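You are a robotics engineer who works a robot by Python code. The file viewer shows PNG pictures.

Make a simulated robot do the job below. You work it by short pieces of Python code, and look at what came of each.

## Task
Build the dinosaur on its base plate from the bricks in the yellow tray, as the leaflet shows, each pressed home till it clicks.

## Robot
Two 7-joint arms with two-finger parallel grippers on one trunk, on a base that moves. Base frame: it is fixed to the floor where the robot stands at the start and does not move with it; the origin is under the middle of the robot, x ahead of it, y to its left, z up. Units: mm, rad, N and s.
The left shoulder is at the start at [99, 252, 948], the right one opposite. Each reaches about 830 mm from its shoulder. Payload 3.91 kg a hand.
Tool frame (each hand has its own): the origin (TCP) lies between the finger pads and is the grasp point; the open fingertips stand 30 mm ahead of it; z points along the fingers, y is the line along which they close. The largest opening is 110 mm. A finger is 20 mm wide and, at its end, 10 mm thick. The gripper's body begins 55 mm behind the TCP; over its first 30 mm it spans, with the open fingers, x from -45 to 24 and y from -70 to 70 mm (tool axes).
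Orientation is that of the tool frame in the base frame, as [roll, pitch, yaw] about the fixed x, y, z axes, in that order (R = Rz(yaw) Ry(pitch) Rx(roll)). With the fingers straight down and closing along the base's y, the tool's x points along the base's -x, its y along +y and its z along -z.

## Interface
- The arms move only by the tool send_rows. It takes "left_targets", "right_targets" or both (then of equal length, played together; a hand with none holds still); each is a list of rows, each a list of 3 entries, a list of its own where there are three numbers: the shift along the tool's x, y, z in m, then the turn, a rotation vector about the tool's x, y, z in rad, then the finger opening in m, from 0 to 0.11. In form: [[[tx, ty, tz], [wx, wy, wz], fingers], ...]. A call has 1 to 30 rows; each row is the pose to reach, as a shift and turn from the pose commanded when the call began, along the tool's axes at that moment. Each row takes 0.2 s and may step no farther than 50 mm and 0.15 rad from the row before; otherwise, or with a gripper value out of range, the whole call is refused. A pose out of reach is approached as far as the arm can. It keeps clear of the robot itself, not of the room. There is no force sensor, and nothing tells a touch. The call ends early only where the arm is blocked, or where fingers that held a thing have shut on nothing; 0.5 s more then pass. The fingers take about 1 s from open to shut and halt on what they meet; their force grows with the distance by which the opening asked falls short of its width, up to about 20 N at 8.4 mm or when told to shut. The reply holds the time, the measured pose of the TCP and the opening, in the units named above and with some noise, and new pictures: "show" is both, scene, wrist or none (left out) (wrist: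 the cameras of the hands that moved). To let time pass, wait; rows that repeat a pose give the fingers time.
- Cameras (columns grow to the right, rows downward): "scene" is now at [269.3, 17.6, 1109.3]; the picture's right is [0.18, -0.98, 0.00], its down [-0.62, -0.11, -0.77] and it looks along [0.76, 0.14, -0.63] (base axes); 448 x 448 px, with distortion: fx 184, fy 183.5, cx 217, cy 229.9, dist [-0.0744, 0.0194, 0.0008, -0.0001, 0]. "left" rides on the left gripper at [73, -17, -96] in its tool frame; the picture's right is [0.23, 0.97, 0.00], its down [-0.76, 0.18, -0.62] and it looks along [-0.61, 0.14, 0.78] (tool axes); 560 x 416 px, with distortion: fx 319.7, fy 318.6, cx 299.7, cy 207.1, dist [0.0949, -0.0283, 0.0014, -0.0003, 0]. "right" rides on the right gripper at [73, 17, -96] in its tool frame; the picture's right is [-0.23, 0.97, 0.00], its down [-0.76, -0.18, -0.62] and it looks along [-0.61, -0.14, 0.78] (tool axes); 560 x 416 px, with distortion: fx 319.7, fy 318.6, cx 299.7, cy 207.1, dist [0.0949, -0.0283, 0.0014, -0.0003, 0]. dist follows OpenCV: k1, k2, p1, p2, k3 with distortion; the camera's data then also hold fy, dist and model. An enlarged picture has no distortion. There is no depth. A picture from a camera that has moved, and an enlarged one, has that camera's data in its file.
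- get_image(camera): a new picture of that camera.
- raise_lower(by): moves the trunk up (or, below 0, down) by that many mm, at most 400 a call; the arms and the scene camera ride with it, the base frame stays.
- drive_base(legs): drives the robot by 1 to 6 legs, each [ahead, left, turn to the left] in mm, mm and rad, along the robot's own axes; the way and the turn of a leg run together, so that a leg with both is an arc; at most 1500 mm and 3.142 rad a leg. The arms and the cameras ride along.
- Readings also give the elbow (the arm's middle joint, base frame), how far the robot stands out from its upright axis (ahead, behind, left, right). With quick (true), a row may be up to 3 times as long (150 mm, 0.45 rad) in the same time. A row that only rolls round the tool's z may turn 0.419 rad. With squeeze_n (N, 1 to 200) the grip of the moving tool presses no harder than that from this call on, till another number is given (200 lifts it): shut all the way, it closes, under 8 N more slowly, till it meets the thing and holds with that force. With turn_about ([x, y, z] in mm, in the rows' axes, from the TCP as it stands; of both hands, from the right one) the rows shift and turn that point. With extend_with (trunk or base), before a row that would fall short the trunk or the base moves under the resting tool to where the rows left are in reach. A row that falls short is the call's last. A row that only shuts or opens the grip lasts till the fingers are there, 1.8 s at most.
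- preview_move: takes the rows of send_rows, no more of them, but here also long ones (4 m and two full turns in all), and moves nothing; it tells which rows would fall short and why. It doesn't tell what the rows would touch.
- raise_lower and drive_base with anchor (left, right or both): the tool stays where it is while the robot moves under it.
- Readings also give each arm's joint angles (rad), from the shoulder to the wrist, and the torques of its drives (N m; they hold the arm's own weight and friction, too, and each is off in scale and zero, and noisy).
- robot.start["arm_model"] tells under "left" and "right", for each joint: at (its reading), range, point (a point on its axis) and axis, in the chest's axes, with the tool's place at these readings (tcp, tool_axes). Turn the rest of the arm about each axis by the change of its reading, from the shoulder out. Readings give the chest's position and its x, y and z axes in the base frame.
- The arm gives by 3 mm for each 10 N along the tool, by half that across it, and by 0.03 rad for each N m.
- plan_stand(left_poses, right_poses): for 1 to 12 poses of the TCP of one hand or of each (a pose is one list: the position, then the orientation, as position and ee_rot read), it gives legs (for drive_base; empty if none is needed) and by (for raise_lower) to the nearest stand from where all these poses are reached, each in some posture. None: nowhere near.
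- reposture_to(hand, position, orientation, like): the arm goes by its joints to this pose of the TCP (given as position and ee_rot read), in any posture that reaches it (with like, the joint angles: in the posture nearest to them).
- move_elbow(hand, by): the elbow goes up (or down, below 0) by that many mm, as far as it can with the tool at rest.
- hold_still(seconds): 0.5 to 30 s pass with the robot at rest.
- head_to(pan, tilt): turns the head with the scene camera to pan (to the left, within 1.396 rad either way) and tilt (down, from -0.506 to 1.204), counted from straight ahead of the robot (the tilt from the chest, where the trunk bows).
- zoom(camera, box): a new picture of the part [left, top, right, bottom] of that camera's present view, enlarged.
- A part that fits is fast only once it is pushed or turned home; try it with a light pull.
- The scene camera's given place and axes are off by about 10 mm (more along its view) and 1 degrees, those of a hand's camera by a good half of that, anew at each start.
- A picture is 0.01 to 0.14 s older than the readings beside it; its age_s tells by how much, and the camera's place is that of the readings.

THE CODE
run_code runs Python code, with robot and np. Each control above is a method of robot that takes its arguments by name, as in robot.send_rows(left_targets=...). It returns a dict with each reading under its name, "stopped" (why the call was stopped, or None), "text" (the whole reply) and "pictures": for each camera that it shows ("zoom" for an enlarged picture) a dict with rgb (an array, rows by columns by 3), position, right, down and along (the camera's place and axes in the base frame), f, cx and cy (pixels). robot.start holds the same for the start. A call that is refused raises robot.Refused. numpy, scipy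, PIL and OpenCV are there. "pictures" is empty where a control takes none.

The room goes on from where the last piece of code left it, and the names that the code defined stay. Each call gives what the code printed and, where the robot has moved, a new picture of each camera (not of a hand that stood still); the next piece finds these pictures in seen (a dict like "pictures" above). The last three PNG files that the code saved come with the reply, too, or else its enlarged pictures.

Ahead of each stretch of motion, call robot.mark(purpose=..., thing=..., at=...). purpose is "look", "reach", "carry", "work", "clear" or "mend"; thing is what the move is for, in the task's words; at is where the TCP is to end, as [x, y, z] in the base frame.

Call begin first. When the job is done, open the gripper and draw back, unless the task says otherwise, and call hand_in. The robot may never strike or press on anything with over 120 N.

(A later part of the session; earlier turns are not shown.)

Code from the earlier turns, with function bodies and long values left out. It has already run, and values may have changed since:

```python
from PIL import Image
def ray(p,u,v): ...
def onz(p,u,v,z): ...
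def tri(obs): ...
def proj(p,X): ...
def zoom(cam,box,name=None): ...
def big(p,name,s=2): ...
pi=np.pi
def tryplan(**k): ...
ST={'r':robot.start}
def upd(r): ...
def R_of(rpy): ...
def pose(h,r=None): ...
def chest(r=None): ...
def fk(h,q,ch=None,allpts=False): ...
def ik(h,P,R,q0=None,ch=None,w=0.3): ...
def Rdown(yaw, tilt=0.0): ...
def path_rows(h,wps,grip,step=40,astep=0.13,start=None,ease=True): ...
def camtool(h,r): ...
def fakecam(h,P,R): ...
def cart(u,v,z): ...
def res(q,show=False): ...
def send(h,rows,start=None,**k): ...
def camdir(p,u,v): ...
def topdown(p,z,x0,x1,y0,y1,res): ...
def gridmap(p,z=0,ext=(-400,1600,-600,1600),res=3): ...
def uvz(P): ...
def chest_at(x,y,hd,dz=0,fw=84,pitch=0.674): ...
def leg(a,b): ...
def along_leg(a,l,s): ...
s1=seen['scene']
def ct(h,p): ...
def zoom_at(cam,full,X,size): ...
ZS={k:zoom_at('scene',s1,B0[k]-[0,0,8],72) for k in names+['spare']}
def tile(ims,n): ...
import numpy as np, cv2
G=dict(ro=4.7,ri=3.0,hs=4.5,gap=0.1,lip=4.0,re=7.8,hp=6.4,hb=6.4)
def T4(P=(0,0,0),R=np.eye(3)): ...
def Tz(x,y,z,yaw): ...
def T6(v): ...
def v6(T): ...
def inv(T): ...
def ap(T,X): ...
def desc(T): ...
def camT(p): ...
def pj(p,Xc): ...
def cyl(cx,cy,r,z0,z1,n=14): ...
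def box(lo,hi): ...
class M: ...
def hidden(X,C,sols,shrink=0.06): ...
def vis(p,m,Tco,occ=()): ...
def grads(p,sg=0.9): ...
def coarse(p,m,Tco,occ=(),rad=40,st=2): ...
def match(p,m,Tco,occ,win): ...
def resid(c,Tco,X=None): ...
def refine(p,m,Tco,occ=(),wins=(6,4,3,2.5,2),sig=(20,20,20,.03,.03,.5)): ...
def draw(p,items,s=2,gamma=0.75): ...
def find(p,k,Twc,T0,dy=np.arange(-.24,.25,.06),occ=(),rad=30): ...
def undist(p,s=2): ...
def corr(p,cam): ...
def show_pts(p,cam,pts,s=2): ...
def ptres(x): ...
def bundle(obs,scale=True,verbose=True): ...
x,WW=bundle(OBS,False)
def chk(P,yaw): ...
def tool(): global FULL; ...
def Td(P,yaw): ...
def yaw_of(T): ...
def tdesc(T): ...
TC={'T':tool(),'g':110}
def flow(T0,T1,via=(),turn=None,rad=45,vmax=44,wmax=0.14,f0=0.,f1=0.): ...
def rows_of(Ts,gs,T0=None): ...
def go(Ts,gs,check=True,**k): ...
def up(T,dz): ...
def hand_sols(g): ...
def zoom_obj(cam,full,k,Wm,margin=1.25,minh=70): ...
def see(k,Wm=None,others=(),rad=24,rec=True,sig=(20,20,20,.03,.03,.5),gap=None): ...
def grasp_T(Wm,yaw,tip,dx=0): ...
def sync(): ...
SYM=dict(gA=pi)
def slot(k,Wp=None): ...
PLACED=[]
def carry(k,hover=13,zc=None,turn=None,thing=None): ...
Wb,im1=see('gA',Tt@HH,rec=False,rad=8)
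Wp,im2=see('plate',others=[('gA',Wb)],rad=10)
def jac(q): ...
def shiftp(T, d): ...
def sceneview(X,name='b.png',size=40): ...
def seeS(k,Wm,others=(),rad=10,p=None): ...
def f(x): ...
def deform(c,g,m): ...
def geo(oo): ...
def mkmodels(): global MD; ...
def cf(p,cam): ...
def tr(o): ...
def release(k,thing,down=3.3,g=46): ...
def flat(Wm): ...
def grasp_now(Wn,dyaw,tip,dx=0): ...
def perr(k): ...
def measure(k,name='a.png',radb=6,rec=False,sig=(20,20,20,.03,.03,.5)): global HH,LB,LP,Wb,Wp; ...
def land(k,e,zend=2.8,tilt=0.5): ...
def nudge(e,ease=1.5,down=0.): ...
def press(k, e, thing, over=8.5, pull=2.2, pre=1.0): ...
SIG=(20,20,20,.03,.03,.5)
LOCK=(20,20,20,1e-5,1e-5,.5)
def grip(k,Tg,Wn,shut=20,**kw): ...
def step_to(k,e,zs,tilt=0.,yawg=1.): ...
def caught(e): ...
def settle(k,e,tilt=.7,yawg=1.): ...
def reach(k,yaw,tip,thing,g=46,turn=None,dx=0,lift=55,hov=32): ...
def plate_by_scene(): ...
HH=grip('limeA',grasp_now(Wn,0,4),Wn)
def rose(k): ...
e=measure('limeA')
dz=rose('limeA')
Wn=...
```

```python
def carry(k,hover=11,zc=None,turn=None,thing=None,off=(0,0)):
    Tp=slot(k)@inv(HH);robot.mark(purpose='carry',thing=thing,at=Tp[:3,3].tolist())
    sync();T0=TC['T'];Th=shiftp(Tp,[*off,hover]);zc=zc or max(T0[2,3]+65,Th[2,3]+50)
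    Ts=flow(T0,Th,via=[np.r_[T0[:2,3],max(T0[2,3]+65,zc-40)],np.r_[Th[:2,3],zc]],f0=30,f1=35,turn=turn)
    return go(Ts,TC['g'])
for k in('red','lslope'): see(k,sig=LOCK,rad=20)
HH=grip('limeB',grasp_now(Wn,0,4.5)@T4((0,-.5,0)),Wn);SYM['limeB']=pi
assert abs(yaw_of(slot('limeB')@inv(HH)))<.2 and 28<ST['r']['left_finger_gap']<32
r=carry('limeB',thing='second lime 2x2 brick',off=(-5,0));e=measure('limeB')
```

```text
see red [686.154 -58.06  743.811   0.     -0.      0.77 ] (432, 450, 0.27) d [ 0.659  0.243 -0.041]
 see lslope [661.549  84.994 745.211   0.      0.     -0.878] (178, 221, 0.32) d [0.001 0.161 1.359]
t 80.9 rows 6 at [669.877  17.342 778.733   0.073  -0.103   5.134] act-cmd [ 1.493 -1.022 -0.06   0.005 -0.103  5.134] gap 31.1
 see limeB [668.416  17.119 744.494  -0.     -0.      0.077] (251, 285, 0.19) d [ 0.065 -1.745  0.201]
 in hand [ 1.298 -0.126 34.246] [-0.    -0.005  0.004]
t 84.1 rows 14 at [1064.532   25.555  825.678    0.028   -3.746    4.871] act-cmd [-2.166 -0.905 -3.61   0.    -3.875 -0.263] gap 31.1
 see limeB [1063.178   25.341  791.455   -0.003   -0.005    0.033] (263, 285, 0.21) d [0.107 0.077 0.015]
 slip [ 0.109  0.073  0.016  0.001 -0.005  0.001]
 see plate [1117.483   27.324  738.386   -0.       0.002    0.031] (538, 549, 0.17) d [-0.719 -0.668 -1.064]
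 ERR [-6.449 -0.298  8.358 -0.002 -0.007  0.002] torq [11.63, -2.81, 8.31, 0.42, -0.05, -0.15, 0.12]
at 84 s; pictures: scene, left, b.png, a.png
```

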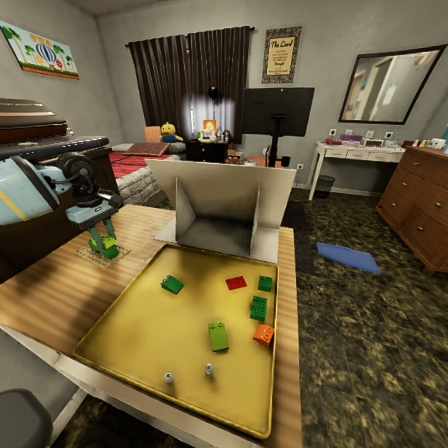

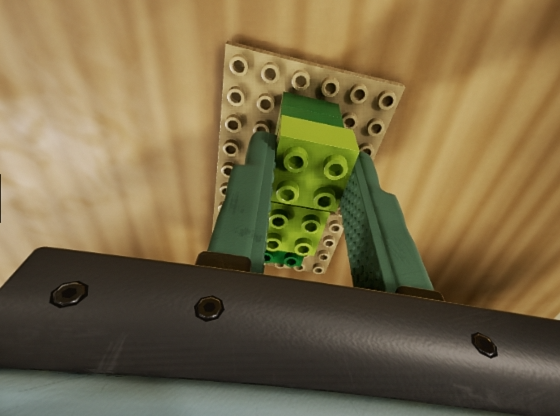

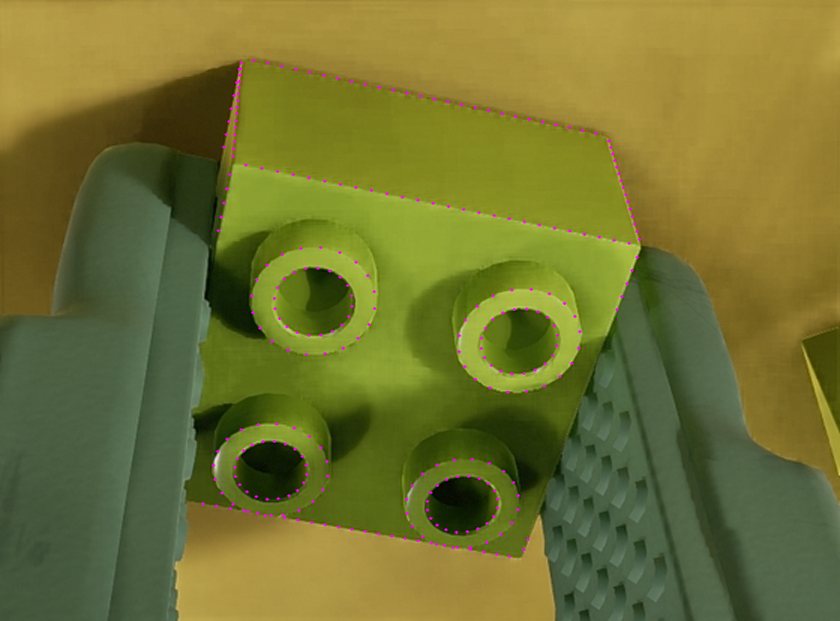

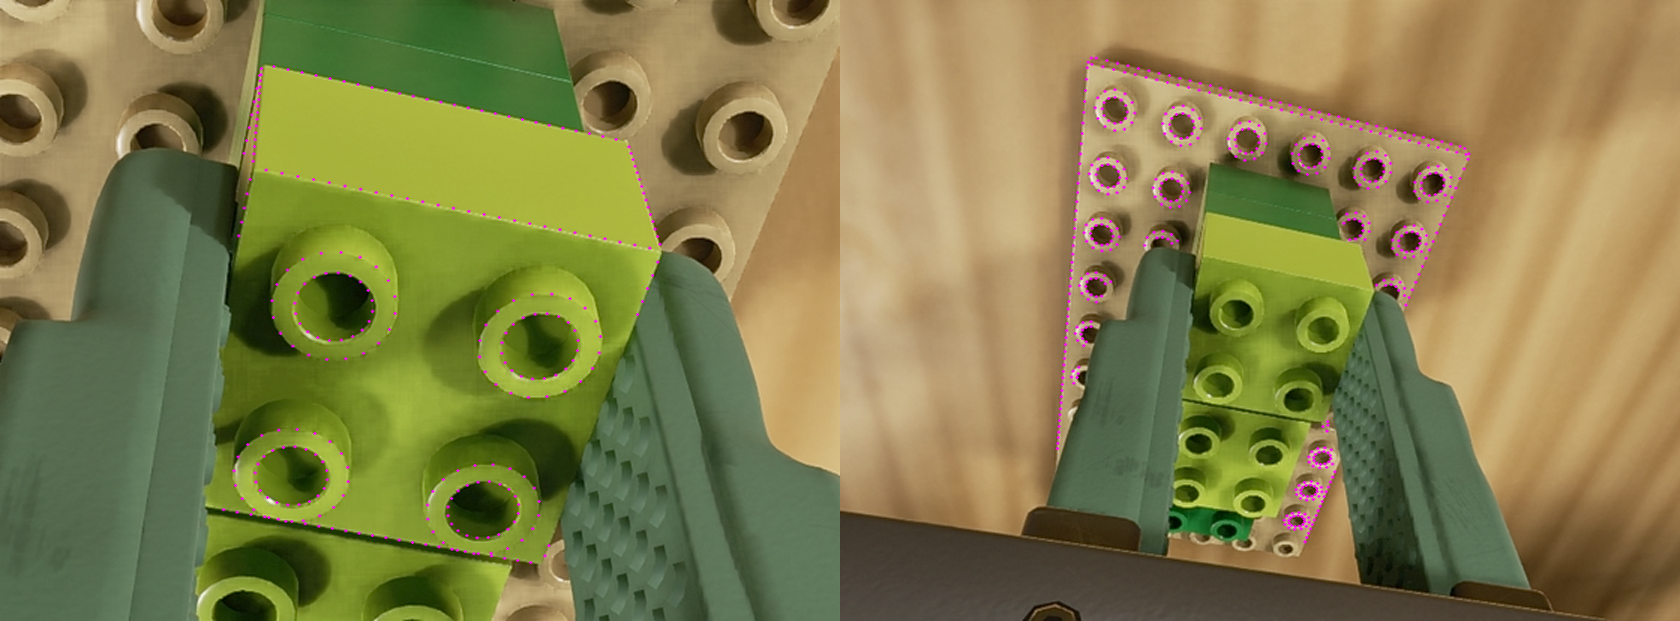

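```python
BIAS=np.array([.08,-.15,0])
def press(k,e,thing,over=8,pull=3.,pre=None,home=1.0):
    pre=e[2]-2.7 if pre is None else pre
    T=shiftp(TC['T'],[0,0,pre-e[2]]);robot.mark(purpose='work',thing='press home: '+thing,at=T[:3,3].tolist())
    z0=e[2]-pre;go([up(T,z) for z in (z0-2.5,(z0-2.5-over)/2,-over+.5,-over)],TC['g'])
    e1=measure(k,'a.png',sig=SIG)
    if e1[2]>home: print('NOT HOME');return e1,0
    robot.mark(purpose='work',thing='light pull on '+thing,at=up(T,pull)[:3,3].tolist())
    go([up(T,z) for z in (-over/2,0,pull)],TC['g'])
    e2=measure(k,sig=SIG);dz=rose(k);print('plate rose',dz)
    return e2,dz
e=settle('limeB',e,tilt=.3)
if caught(e): e,dz=press('limeB',e,'second lime 2x2 brick')
```

```text
t 84.7 rows 2 at [1073.861   26.124  825.638    0.028   -3.082    5.602] act-cmd [ 2.73   0.237  2.32   0.002  0.03  -1.51 ] gap 31.1
 see limeB [1072.424   25.862  791.47    -0.004   -0.003    0.032] (260, 285, 0.19) d [-0.057 -0.071  0.054]
 slip [-0.059 -0.07   0.054 -0.002  0.001 -0.001]
 see plate [1120.102   27.6    739.28     0.001    0.002    0.031] (616, 632, 0.18) d [ 1.9   -0.392 -0.169]
 ERR [ 0.182 -0.174  7.489 -0.005 -0.006  0.001] torq [11.33, -2.29, 8.12, 0.02, -0.13, -0.13, -0.05]
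t 85.4 rows 2 at [1073.445   26.76   822.014    0.029   -4.414    5.594] act-cmd [-0.314  0.615  1.164  0.001 -1.331 -0.008] gap 31.1
 see limeB [1072.036   26.529  787.793   -0.003   -0.003    0.034] (265, 285, 0.21) d [ 0.027  0.078 -0.053]
 slip [ 0.03   0.078 -0.052  0.002  0.     0.001]
 see plate [1119.858   28.222  739.139    0.       0.003    0.032] (573, 591, 0.16) d [ 1.656  0.23  -0.311]
 ERR [ 0.009 -0.169  3.916 -0.003 -0.006  0.002] torq [11.42, -2.09, 8.15, 0.46, -0.03, -0.07, 0.02]
t 85.8 rows 1 at [1073.468   26.803  821.82     0.029   -4.903    5.383] act-cmd [-0.362  0.636  1.97   0.001 -1.82  -0.219] gap 31.1
 see limeB [1072.066   26.554  787.596   -0.003   -0.003    0.034] (266, 285, 0.21) d [-0.    -0.002 -0.003]
 slip [-0.    -0.002 -0.003 -0.     0.    -0.   ]
 see plate [1119.887   28.267  739.221    0.001    0.002    0.032] (572, 588, 0.15) d [ 1.686  0.274 -0.228]
 ERR [ 0.033 -0.149  3.66  -0.004 -0.006  0.002] torq [10.64, -2.2, 7.44, 0.25, -0.03, -0.07, 0.02]
t 86.7 rows 4 at [1072.684   24.947  817.59     0.027   -7.258    6.603] act-cmd [-1.145 -1.219  8.44  -0.001 -4.175  1.001] gap 31.1
 see limeB [1071.199   24.596  783.417   -0.006   -0.       0.031] (214, 236, 0.23) d [-0.042 -0.024  0.049]
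 slip [-0.042 -0.023  0.049 -0.     0.002 -0.001]
 see plate [1119.07    26.267  738.303    0.001    0.003    0.029] (539, 550, 0.15) d [ 0.869 -1.725 -1.147]
 ERR [-0.042 -0.22   0.362 -0.007 -0.003  0.002] torq [4.88, -3.24, 2.92, 0.98, 0.21, -0.48, 0.08]
t 87.7 rows 3 at [1071.969   25.752  820.681    0.027   -3.53     7.674] act-cmd [-1.861 -0.415  0.532 -0.    -0.448  2.072] gap 31.1
 see limeB [1070.445   25.53   786.58    -0.001   -0.       0.032] (263, 285, 0.18) d [-0.003  0.002  0.071]
 slip [-0.003  0.002  0.071  0.001 -0.001  0.   ]
 see plate [1118.266   27.368  741.353    0.004    0.004    0.03 ] (558, 569, 0.16) d [ 0.064 -0.624  1.904]
 ERR [-0.045 -0.231  0.426 -0.004 -0.004  0.002] torq [11.57, -2.34, 8.5, 0.29, -0.07, -0.21, 0.0]
 scene plate [1118.108   28.748  742.635    0.005   -0.001    0.031] (905, 960, 0.27)
plate rose 3.085236143219845
at 88 s; pictures: scene, left, a.png
```

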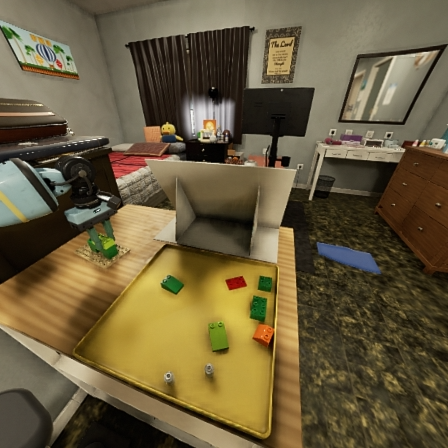

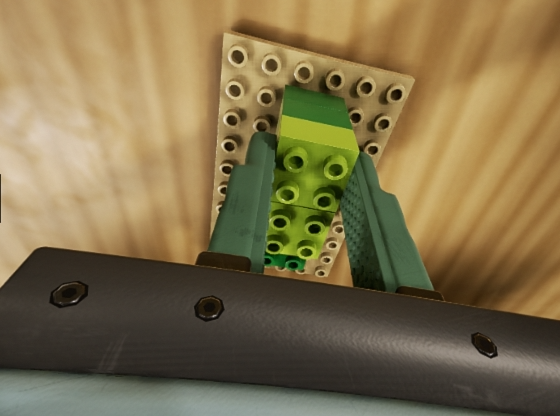

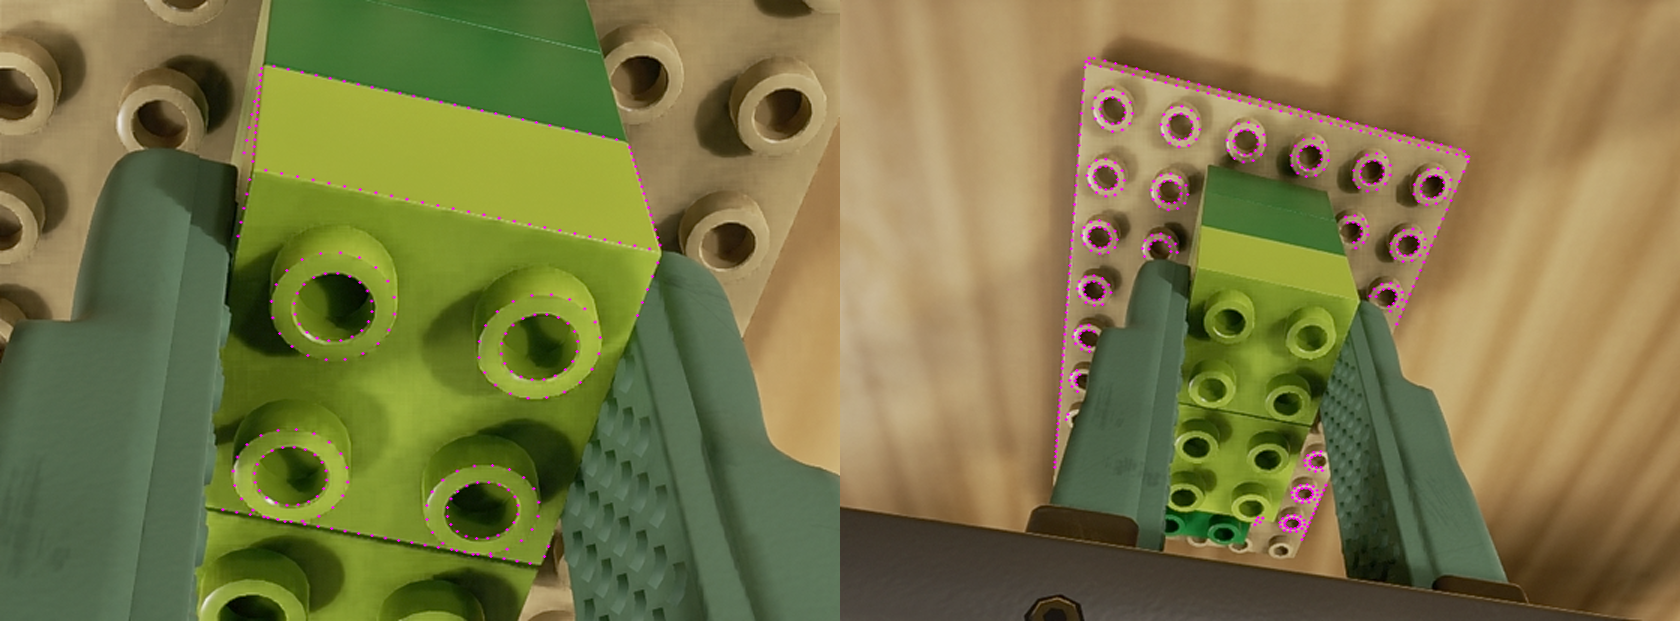

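```python
im0=release('limeB','second lime 2x2 brick',down=3.4)
Wn,im=reach('gslope',desc(WW['gslope'])[5]+pi,3.5,'green slope (tail)',turn=1,dx=8,lift=50)
Image.fromarray(np.hstack([im0,im])).save('a.png');plate_by_scene();print(ST['r']['left_joint angles'],ST['r']['left_elbow'])
s_=cf(s1,'scene');print([uvz(onz(s_,*uv,739.5)) for uv in((2,286),(60,247),(122,206))])
```

```text
t 88.4 rows 2 at [1072.439   26.9    818.379    0.028   -5.306    5.852] act-cmd [-1.39   0.733  1.629 -0.    -2.223  0.25 ] gap 46.0
 see plate [1118.821   28.169  739.454   -0.       0.002    0.031] (585, 608, 0.17) d [0.619 0.177 0.005]
 see limeB [1070.881   26.509  784.563   -0.002   -0.002    0.034] (337, 361, 0.17) d [-0.049 -0.18   0.416]
 SEAT [-0.055 -0.178  0.416 -0.002 -0.004  0.003]
t 94.0 rows 26 at [830.927  26.376 809.896   3.14    3.643  -0.593] act-cmd [-0.697 -0.226  0.544  6.277  3.643 -0.593] gap 46.0
 see gslope [822.592  26.127 745.016  -0.      0.      0.005] (297, 340, 0.27) d [-1.032 -0.442  1.164]
 scene plate [1118.26    28.304  739.583    0.003   -0.001    0.032] (898, 942, 0.3)
[2.463, 1.03, -1.681, 1.979, -1.436, 1.6, 2.47] [1051.4, 242.9, 989.5]
[array([762.369, -65.341, 739.5  ]), array([ 771.362, -239.166,  739.5  ]), array([ 781.436, -563.472,  739.5  ])]
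at 94 s; pictures: scene, left, a.png
```

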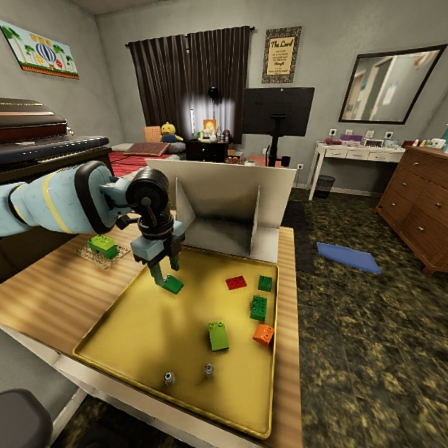

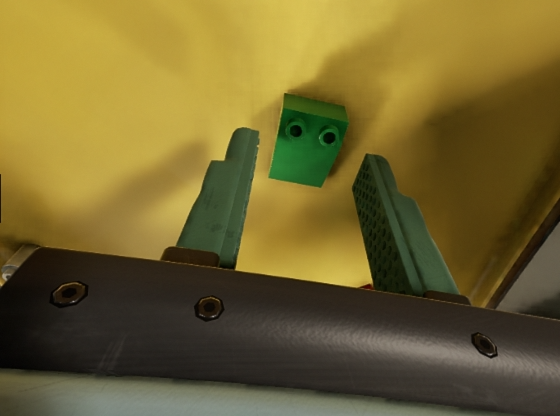

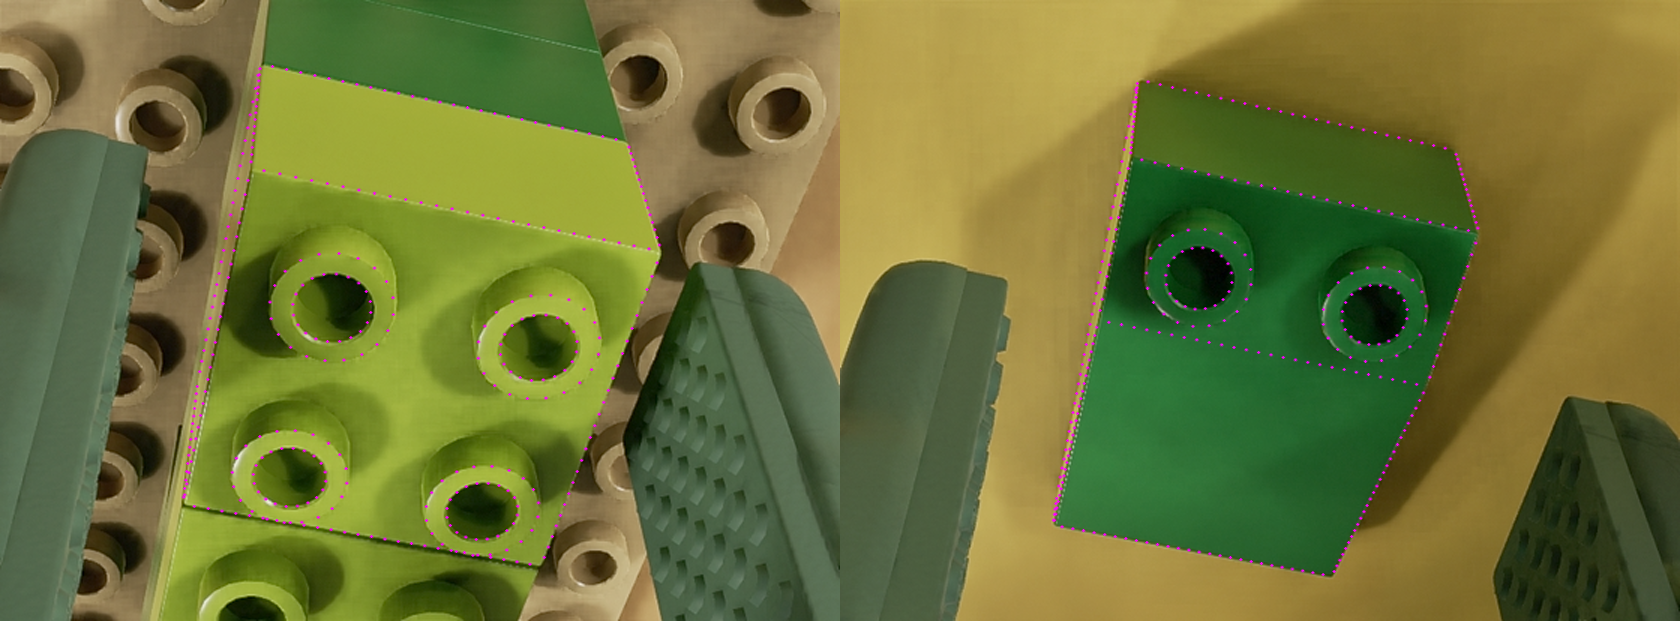

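```python
HH=grip('gslope',grasp_now(Wn,pi,3.5,8),Wn);L_=see.last
for lip in(5.8,6.1,6.4,6.7,7.0,7.3):
    G['lip']=lip;m=M(3,2,19.0,slope=True);T,c=refine(L_['p'],m,L_['T'],L_['occ'],sig=LOCK);e_=resid(c,T)
    print(lip,c['q'],np.mean(np.log1p((e_/.5)**2)).round(3),(inv(L_['Tt'])@L_['Twc']@T)[:3,3],(L_['Twc']@T)[2,3])
G['lip']=6.4
assert abs(yaw_of(slot('gslope')@inv(HH)))<.2 and 28<ST['r']['left_finger_gap']<32
r=carry('gslope',thing='green slope (tail)',off=(6,0),turn=-1,hover=12);e=measure('gslope')
```

```text
t 95.7 rows 6 at [831.39   27.015 777.882  -3.136   3.508   7.427] act-cmd [ 0.797  0.85  -0.634  0.001  3.508  7.427] gap 31.1
 see gslope [822.276  27.091 744.884  -0.      0.      0.017] (177, 237, 0.45) d [-0.317  0.964 -0.132]
 in hand [-8.869 -0.011 33.065] [-0.004 -0.007 -3.13 ]
5.8 (160, 237, 0.5) 0.821 [-9.088  0.194 33.486] 744.4640245495613
6.1 (162, 237, 0.44) 0.866 [-9.012  0.121 33.353] 744.5969732000964
6.4 (178, 237, 0.45) 0.842 [-8.869 -0.011 33.065] 744.8837808459798
6.7 (190, 237, 0.29) 0.589 [-9.073  0.066 33.505] 744.4448466843598
7.0 (197, 238, 0.32) 0.578 [-9.337  0.151 34.012] 743.9396396275929
7.3 (175, 238, 0.37) 0.792 [-9.389  0.136 34.121] 743.8317390203063
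t 101.3 rows 26 at [1138.143   30.185  830.706    0.022   -6.057  -13.906] act-cmd [-0.988  0.986  1.524  0.001 -2.658 -6.429] gap 31.1
 see gslope [1147.466   30.207  797.708    0.001    0.012   -3.112] (206, 237, 0.18) d [-0.004  0.042 -0.059]
 slip [ 0.003 -0.043 -0.059 -0.002  0.005 -0.003]
 see plate [1117.635   27.532  740.421    0.       0.007    0.032] (416, 429, 0.19) d [-0.626 -0.772  0.838]
 ERR [ 5.523  1.751 12.881 -0.002 -0.018 -0.002] torq [11.71, -2.72, 8.21, 0.57, 0.03, -0.01, -0.03]
at 101 s; pictures: scene, left, b.png, a.png
```

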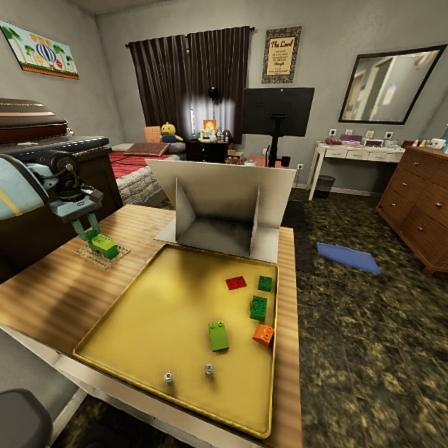

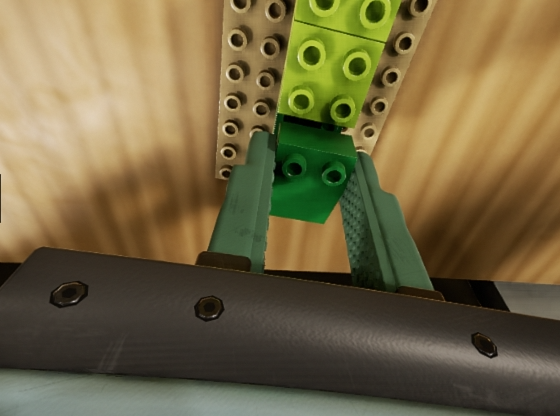

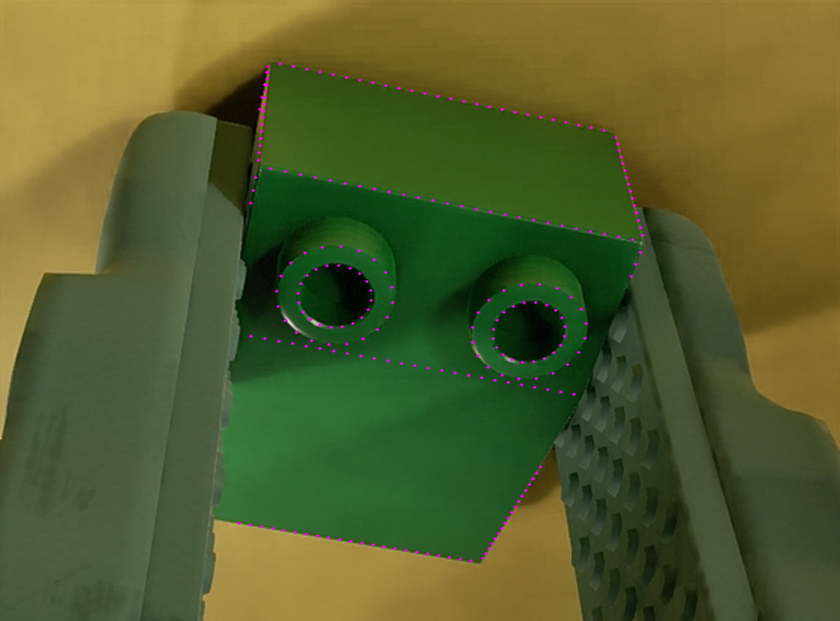

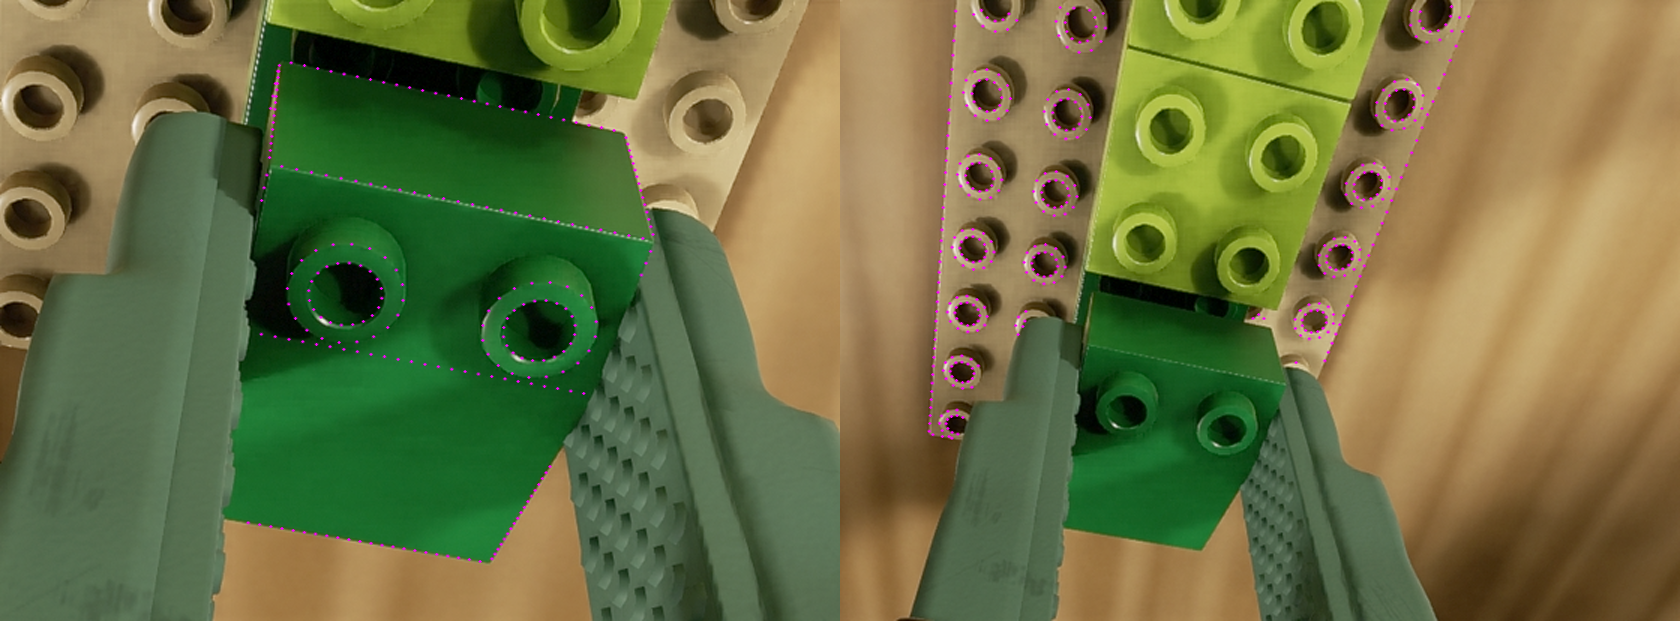

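```python
G['lip']=6.72;mkmodels()
def caught(e): return e[2]<4.0 and np.hypot(*(e[:2]-BIAS[:2]))<.55
e=measure('gslope')
def ref(o,k):
    Wr,_=see(o,slot(o,Wp),others=[(k,Wb)]+[(q,slot(q,Wp)) for q in PLACED if q!=o],rad=4,rec=False);print(' REF',Wp[:3,:3].T@(Wr-slot(o,Wp))[:3,3])
ref('limeA','gslope')
BIAS=np.array([.05,-.18,0])
e=settle('gslope',e,tilt=.6)
if caught(e): e,dz=press('gslope',e,'green slope (tail)')
```

```text
see gslope [1147.544   30.239  797.392    0.002    0.008   -3.112] (206, 237, 0.19) d [ 0.078  0.033 -0.316]
 slip [-0.076 -0.031 -0.316  0.001 -0.004 -0.   ]
 see plate [1117.636   27.532  740.418    0.       0.007    0.032] (417, 429, 0.19) d [-0.625 -0.772  0.835]
 ERR [ 5.605  1.775 12.569 -0.003 -0.014 -0.002] torq [11.71, -2.72, 8.21, 0.57, 0.03, -0.01, -0.03]
 see limeA [1101.78    26.735  785.433   -0.003    0.005    0.033] (252, 279, 0.3) d [-0.157 -0.287  0.311]
 REF [-0.168 -0.282  0.31 ]
t 102.1 rows 2 at [1132.832   28.148  823.86     0.024   -1.855   -2.685] act-cmd [-0.111  0.157 -0.357  0.     2.858  2.525] gap 31.1
 see gslope [1141.844   28.399  790.426   -0.003   -0.004   -3.11 ] (167, 201, 0.16) d [-0.014  0.036 -0.017]
 slip [ 0.013 -0.036 -0.017 -0.001 -0.    -0.001]
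 see plate [1117.517   27.868  739.725    0.001    0.005    0.033] (402, 420, 0.17) d [-0.743 -0.436  0.142]
 ERR [ 0.068 -0.237  6.226  0.003 -0.002 -0.002] torq [11.43, -2.11, 7.74, 0.67, -0.01, -0.15, 0.04]
t 102.9 rows 2 at [1134.698   29.521  821.061    0.023   -2.61    -4.268] act-cmd [ 1.885  1.317  0.728 -0.001 -0.755 -1.582] gap 31.1
 see gslope [1143.638   29.669  787.813   -0.002   -0.003   -3.111] (153, 187, 0.12) d [-0.125 -0.071  0.171]
 slip [ 0.127  0.067  0.171  0.001 -0.001  0.001]
 see plate [1119.575   29.085  739.422    0.       0.003    0.032] (403, 420, 0.17) d [ 1.315  0.782 -0.161]
 ERR [-0.089 -0.174  3.869  0.002 -0.    -0.001] torq [11.07, -2.52, 7.5, 0.91, -0.03, -0.14, 0.01]
t 103.8 rows 4 at [1134.521   27.608  817.562    0.022   -4.39    -3.344] act-cmd [ 1.708 -0.596  7.928 -0.001 -2.535 -0.658] gap 31.1
 see gslope [1143.69    27.81   784.037   -0.002   -0.001   -3.111] (168, 198, 0.15) d [ 0.26   0.118 -0.268]
 slip [-0.265 -0.11  -0.267 -0.002  0.003 -0.   ]
 see plate [1119.277   27.177  739.619   -0.       0.006    0.032] (386, 401, 0.17) d [ 1.016 -1.127  0.036]
 ERR [ 0.16  -0.149 -0.04   0.002 -0.005 -0.001] torq [4.69, -3.54, 3.43, 0.61, 0.16, -1.02, -0.01]
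t 104.7 rows 3 at [1134.61    28.072  820.5      0.024   -1.5     -4.519] act-cmd [ 1.797 -0.132 -0.134 -0.     0.355 -1.833] gap 31.1
 see gslope [1143.841   28.393  786.953   -0.005    0.      -3.111] (163, 201, 0.17) d [ 0.022  0.011 -0.034]
 slip [-0.023 -0.01  -0.034  0.     0.    -0.   ]
 see plate [1119.509   27.8    742.516    0.004    0.003    0.033] (399, 410, 0.18) d [ 1.249 -0.504  2.932]
 ERR [ 0.184 -0.038 -0.079  0.001 -0.004 -0.002] torq [12.3, -3.27, 7.79, 0.34, -0.03, 0.0, 0.02]
 scene plate [1118.138   28.589  742.429    0.005   -0.001    0.032] (903, 959, 0.28)
plate rose 2.8792283784131314
at 105 s; pictures: scene, left, a.png
```

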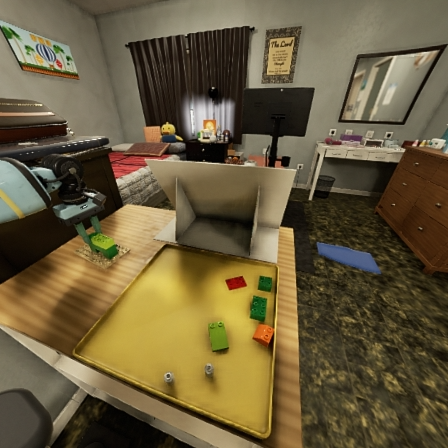

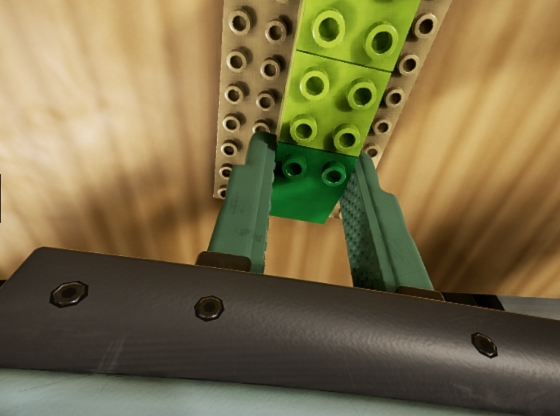

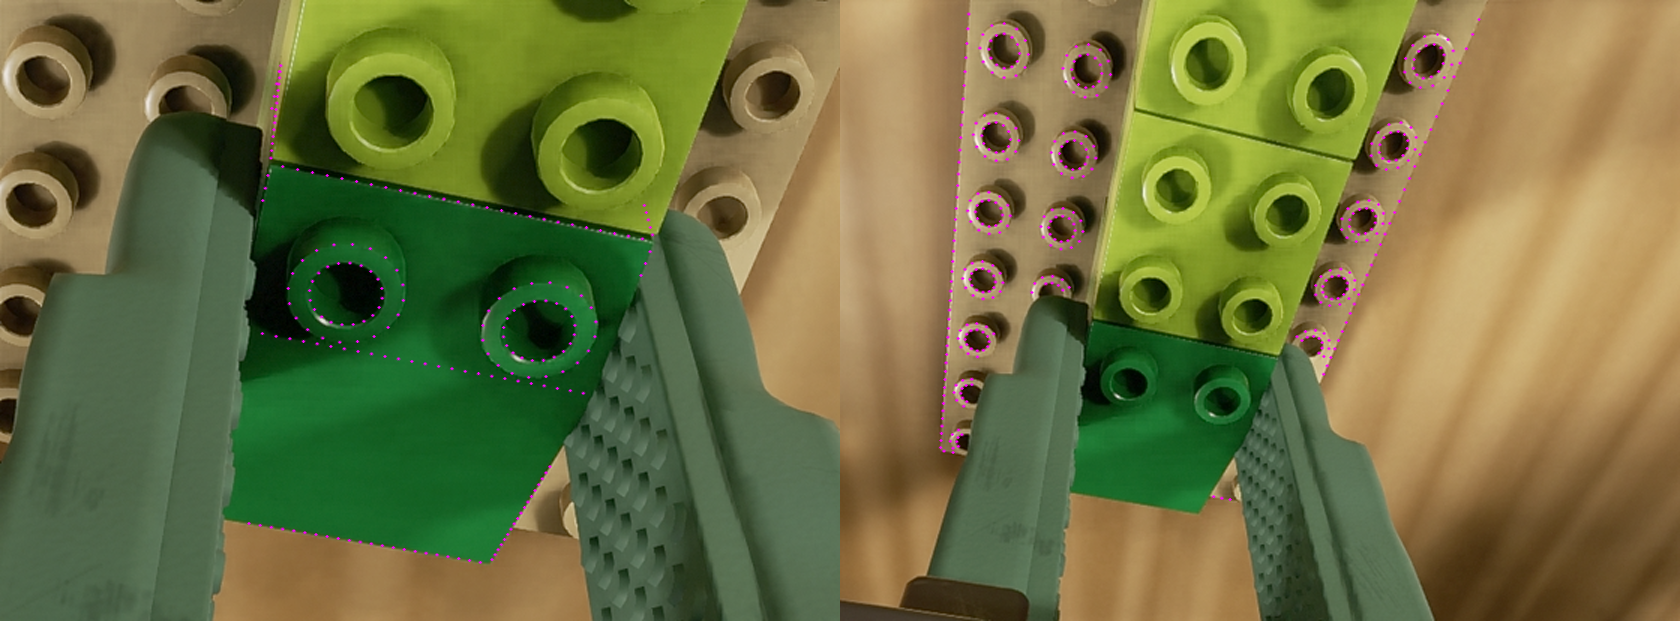

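```python
im0=release('gslope','green slope (tail)',down=3.2)
Wn,im=reach('orange',desc(WW['orange'])[5]-pi,3.5,'orange slope',g=42,lift=55,hov=29)
plate_by_scene()
Ws,im2=see('spare',sig=LOCK,rad=24)
Tg=grasp_now(Wn,-pi,3.5);print(ap(inv(Tg)@Ws,[(23.75,15.75,19),(23.75,-15.75,19),(-23.75,15.75,19)]))
RZ=zoom('left',[130,0,430,222]);Image.fromarray(np.hstack([im,draw(RZ,[],1.5)])).save('a.png');big(ZS['orange'],'b.png')
```

```text
t 105.4 rows 2 at [1134.143   27.239  817.424    0.021   -0.987   -3.331] act-cmd [ 1.331 -0.965 -0.01  -0.003  0.868 -0.646] gap 46.2
 see plate [1118.912   27.101  739.313    0.002    0.005    0.03 ] (393, 410, 0.2) d [ 0.652 -1.203 -0.27 ]
 see gslope [1143.202   27.599  783.915   -0.003   -0.002   -3.112] (205, 235, 0.1) d [ 0.059 -0.127  0.132]
 SEAT [-0.054  0.129  0.133 -0.001  0.003 -0.001]
t 109.3 rows 17 at [584.817  36.168 805.452  -0.089  -2.049  -0.988] act-cmd [ 1.152 -3.984 -0.9    0.007 -2.049 -0.988] gap 43.2
 see orange [584.347  39.878 743.372  -0.     -0.      3.052] (260, 303, 0.26) d [ 0.682 -0.274 -0.48 ]
 scene plate [1118.786   28.183  739.461    0.003   -0.001    0.032] (760, 964, 0.3)
 plate hidden, kept
 see spare [611.122 -11.187 742.685  -0.     -0.      1.78 ] (218, 253, 0.31) d [ 0.661 -0.291 -1.167]
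[[ -9.193 -30.403  15.187]
 [-39.297 -21.129  15.187]
 [-23.178 -75.798  15.187]]
at 109 s; pictures: scene, left, a.png, b.png
```

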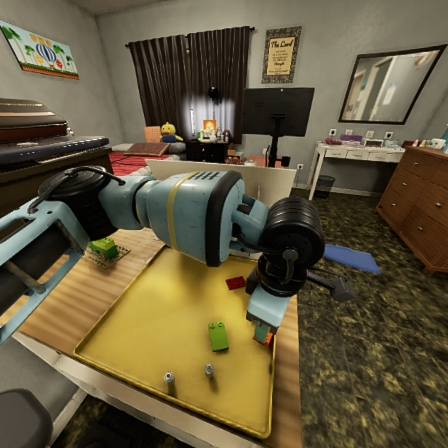

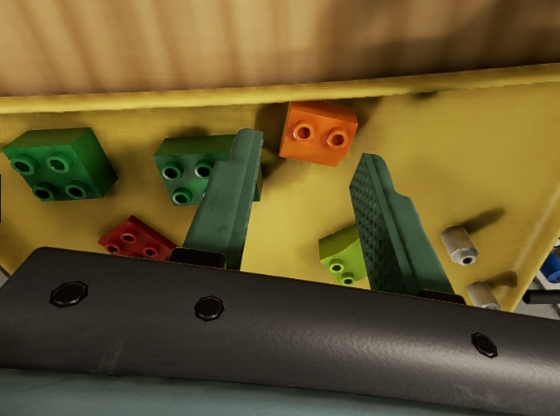

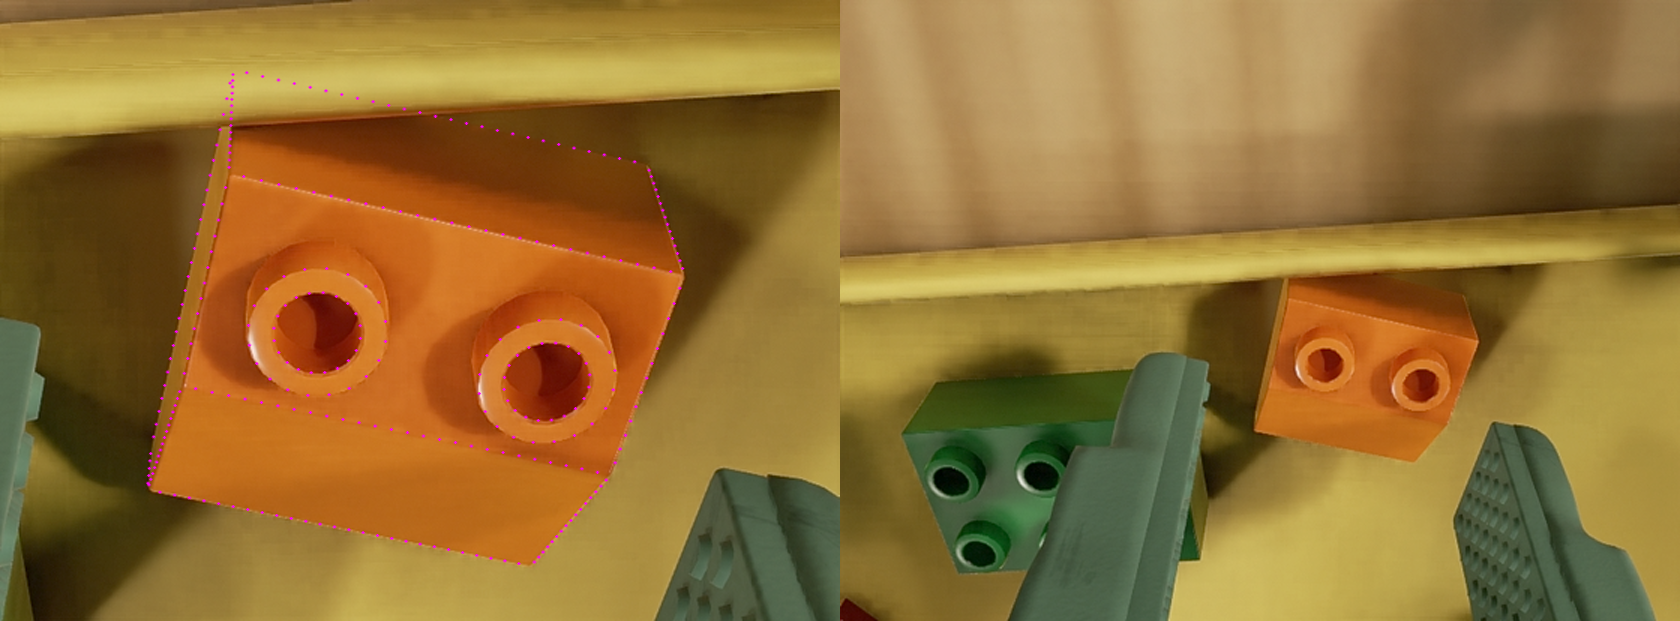

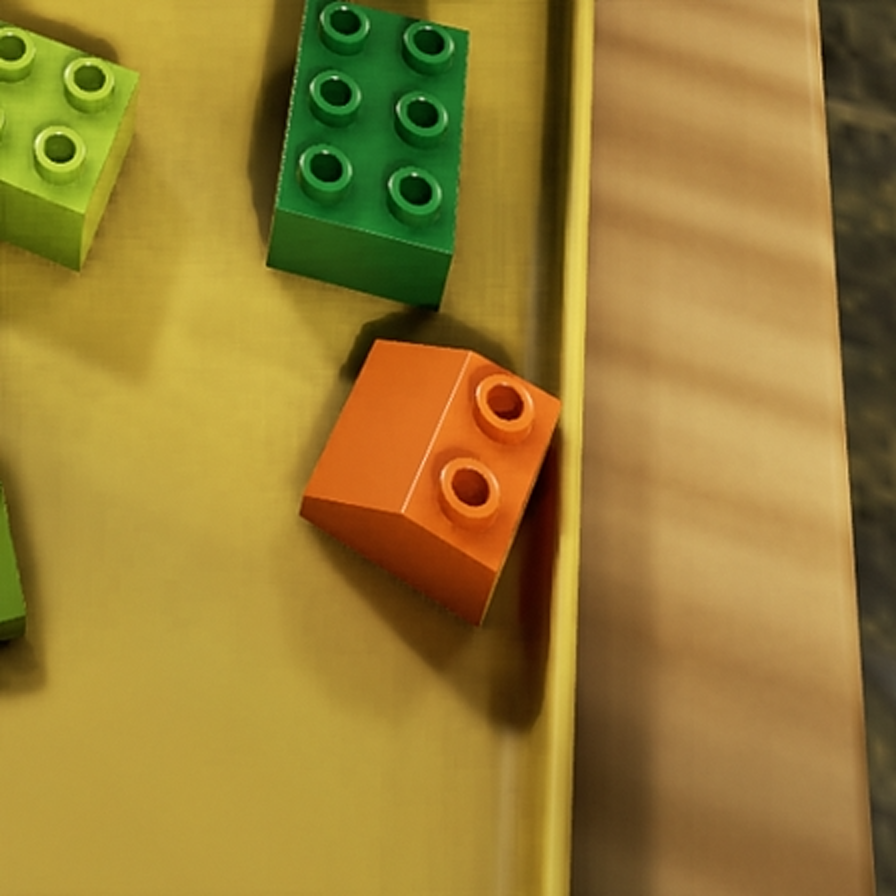

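```python
def plane(p,a,b):
    o,d1=ray(p,*a);_,d2=ray(p,*b);n=np.cross(d1,d2);return o,n/np.linalg.norm(n)
Sz=cf(ZS['orange'],'scene');Lz=cf(RZ,'left')
T_,c_=refine(ZS['orange'],MD['orange'],inv(corr(ZS['orange'],'scene'))@WW['orange'],sig=(5,5,1e-3,1e-5,1e-5,.1));Wo=corr(ZS['orange'],'scene')@T_;print(desc(Wo),c_['q'])
o,n=plane(Sz,(580/2,20/2),(557/2,880/2));Mv=Wn@inv(Wo);o=ap(Mv,o);n=Mv[:3,:3]@n
for uv in[(0,304),(300,287),(450,278),(840,256)]:
    a_,d_=ray(Lz,uv[0]/1.5,uv[1]/1.5);X=a_+d_*((o-a_)@n)/(d_@n);print(ap(inv(Tg),X))
```

```text
[583.681  40.184 743.852   0.      0.      3.048] (273, 303, 0.21)
[ -3.679 -85.79   19.56 ]
[ 10.648 -38.652  18.202]
[ 17.625 -15.774  17.692]
[35.101 41.74  16.003]
at 109 s; pictures: none, as the robot has not moved
```

```python
Tg=grasp_now(Wn,-pi,3.5)@T4((.8,1.2,0));sync()
go([up(Tg,z) for z in(25,20,18.5)],38)
Wn,im=see('orange',flat(Wn),sig=LOCK,rec=False);g=ST['r']['left_finger_gap'];Tt=tool()
print(desc(inv(grasp_now(Wn,-pi,3.5))@Tt),g);Image.fromarray(im).save('a.png')
```

```text
t 110.2 rows 3 at [583.383  43.668 794.58   -0.089  -1.74   -2.674] act-cmd [-0.275  2.524 -0.792  0.    -1.74  -2.674] gap 37.8
 see orange [584.809  40.869 743.192  -0.     -0.      3.05 ] (217, 259, 0.21) d [ 0.461  0.991 -0.18 ]
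[  1.675   2.658 -17.888   0.001  -0.003  -0.002] 37.8
at 110 s; pictures: scene, left, a.png
```

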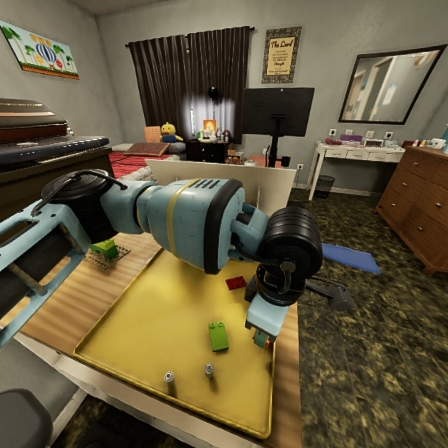

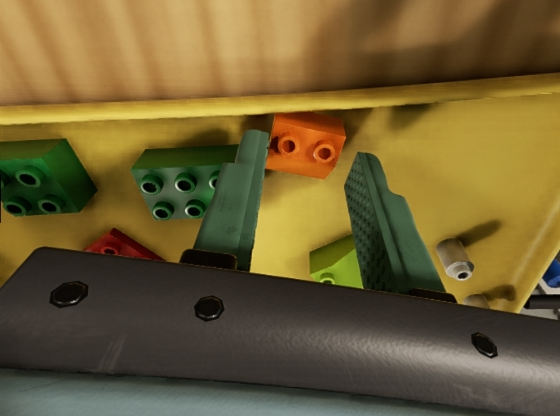

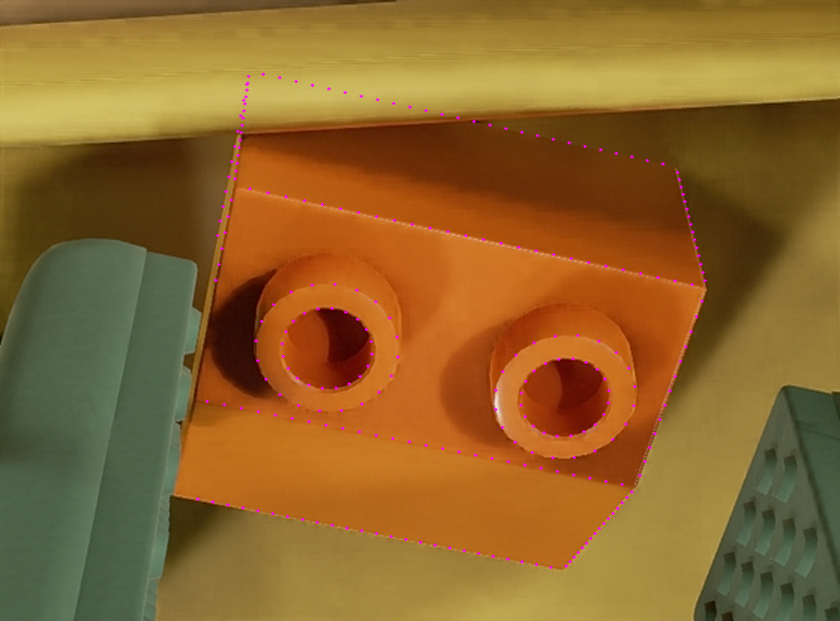

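```python
Tg=grasp_now(Wn,-pi,3.5)@T4((.7,1.1,0));sync()
go([up(Tg,z) for z in(17,13,7,2,0,0)],[38]*5+[20])
Wn2,im=see('orange',flat(Wn),rec=False,sig=LOCK);L_=see.last;HH=inv(see.last['Tt'])@Wn2;print(HH[:3,3],desc(T4(R=Rdown(0))@HH)[3:],ST['r']['left_joint torques'])
for lip in(6.1,6.4,6.7,7.0,7.3):
    G['lip']=lip;m=M(2,2,19.0,slope=True);T,c=refine(L_['p'],m,L_['T'],L_['occ'],sig=LOCK);e_=resid(c,T)
    print(lip,c['q'],np.mean(np.log1p((e_/.5)**2)).round(3),(inv(L_['Tt'])@L_['Twc']@T)[:3,3])
G['lip']=6.72
Ws,im2=see('spare',sig=LOCK,rad=24,rec=False)
Image.fromarray(np.hstack([im,im2])).save('a.png')
```

```text
t 112.0 rows 6 at [583.462  42.012 778.694  -0.098  -5.727   4.758] act-cmd [-0.75  -0.016  2.002 -0.007 -5.727  4.758] gap 30.9
 see orange [585.276  41.589 744.054  -0.      0.      3.048] (173, 223, 0.25) d [0.467 0.72  0.862]
[-1.991 -0.03  34.633] [-0.006  0.004 -3.137] [16.61, 0.22, 8.32, -0.48, 0.0, -0.14, 0.01]
6.1 (152, 223, 0.3) 0.615 [-1.989 -0.029 34.631]
6.4 (167, 224, 0.51) 0.843 [-1.806 -0.113 34.266]
6.7 (174, 223, 0.27) 0.542 [-1.974 -0.038 34.6  ]
7.0 (169, 224, 0.32) 0.69 [-2.126  0.026 34.9  ]
7.3 (153, 224, 0.26) 0.522 [-2.017 -0.017 34.685]
 see spare [612.282 -10.926 743.025  -0.     -0.      1.777] (238, 301, 0.31) d [ 1.821 -0.03  -0.827]
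at 112 s; pictures: scene, left, a.png
```

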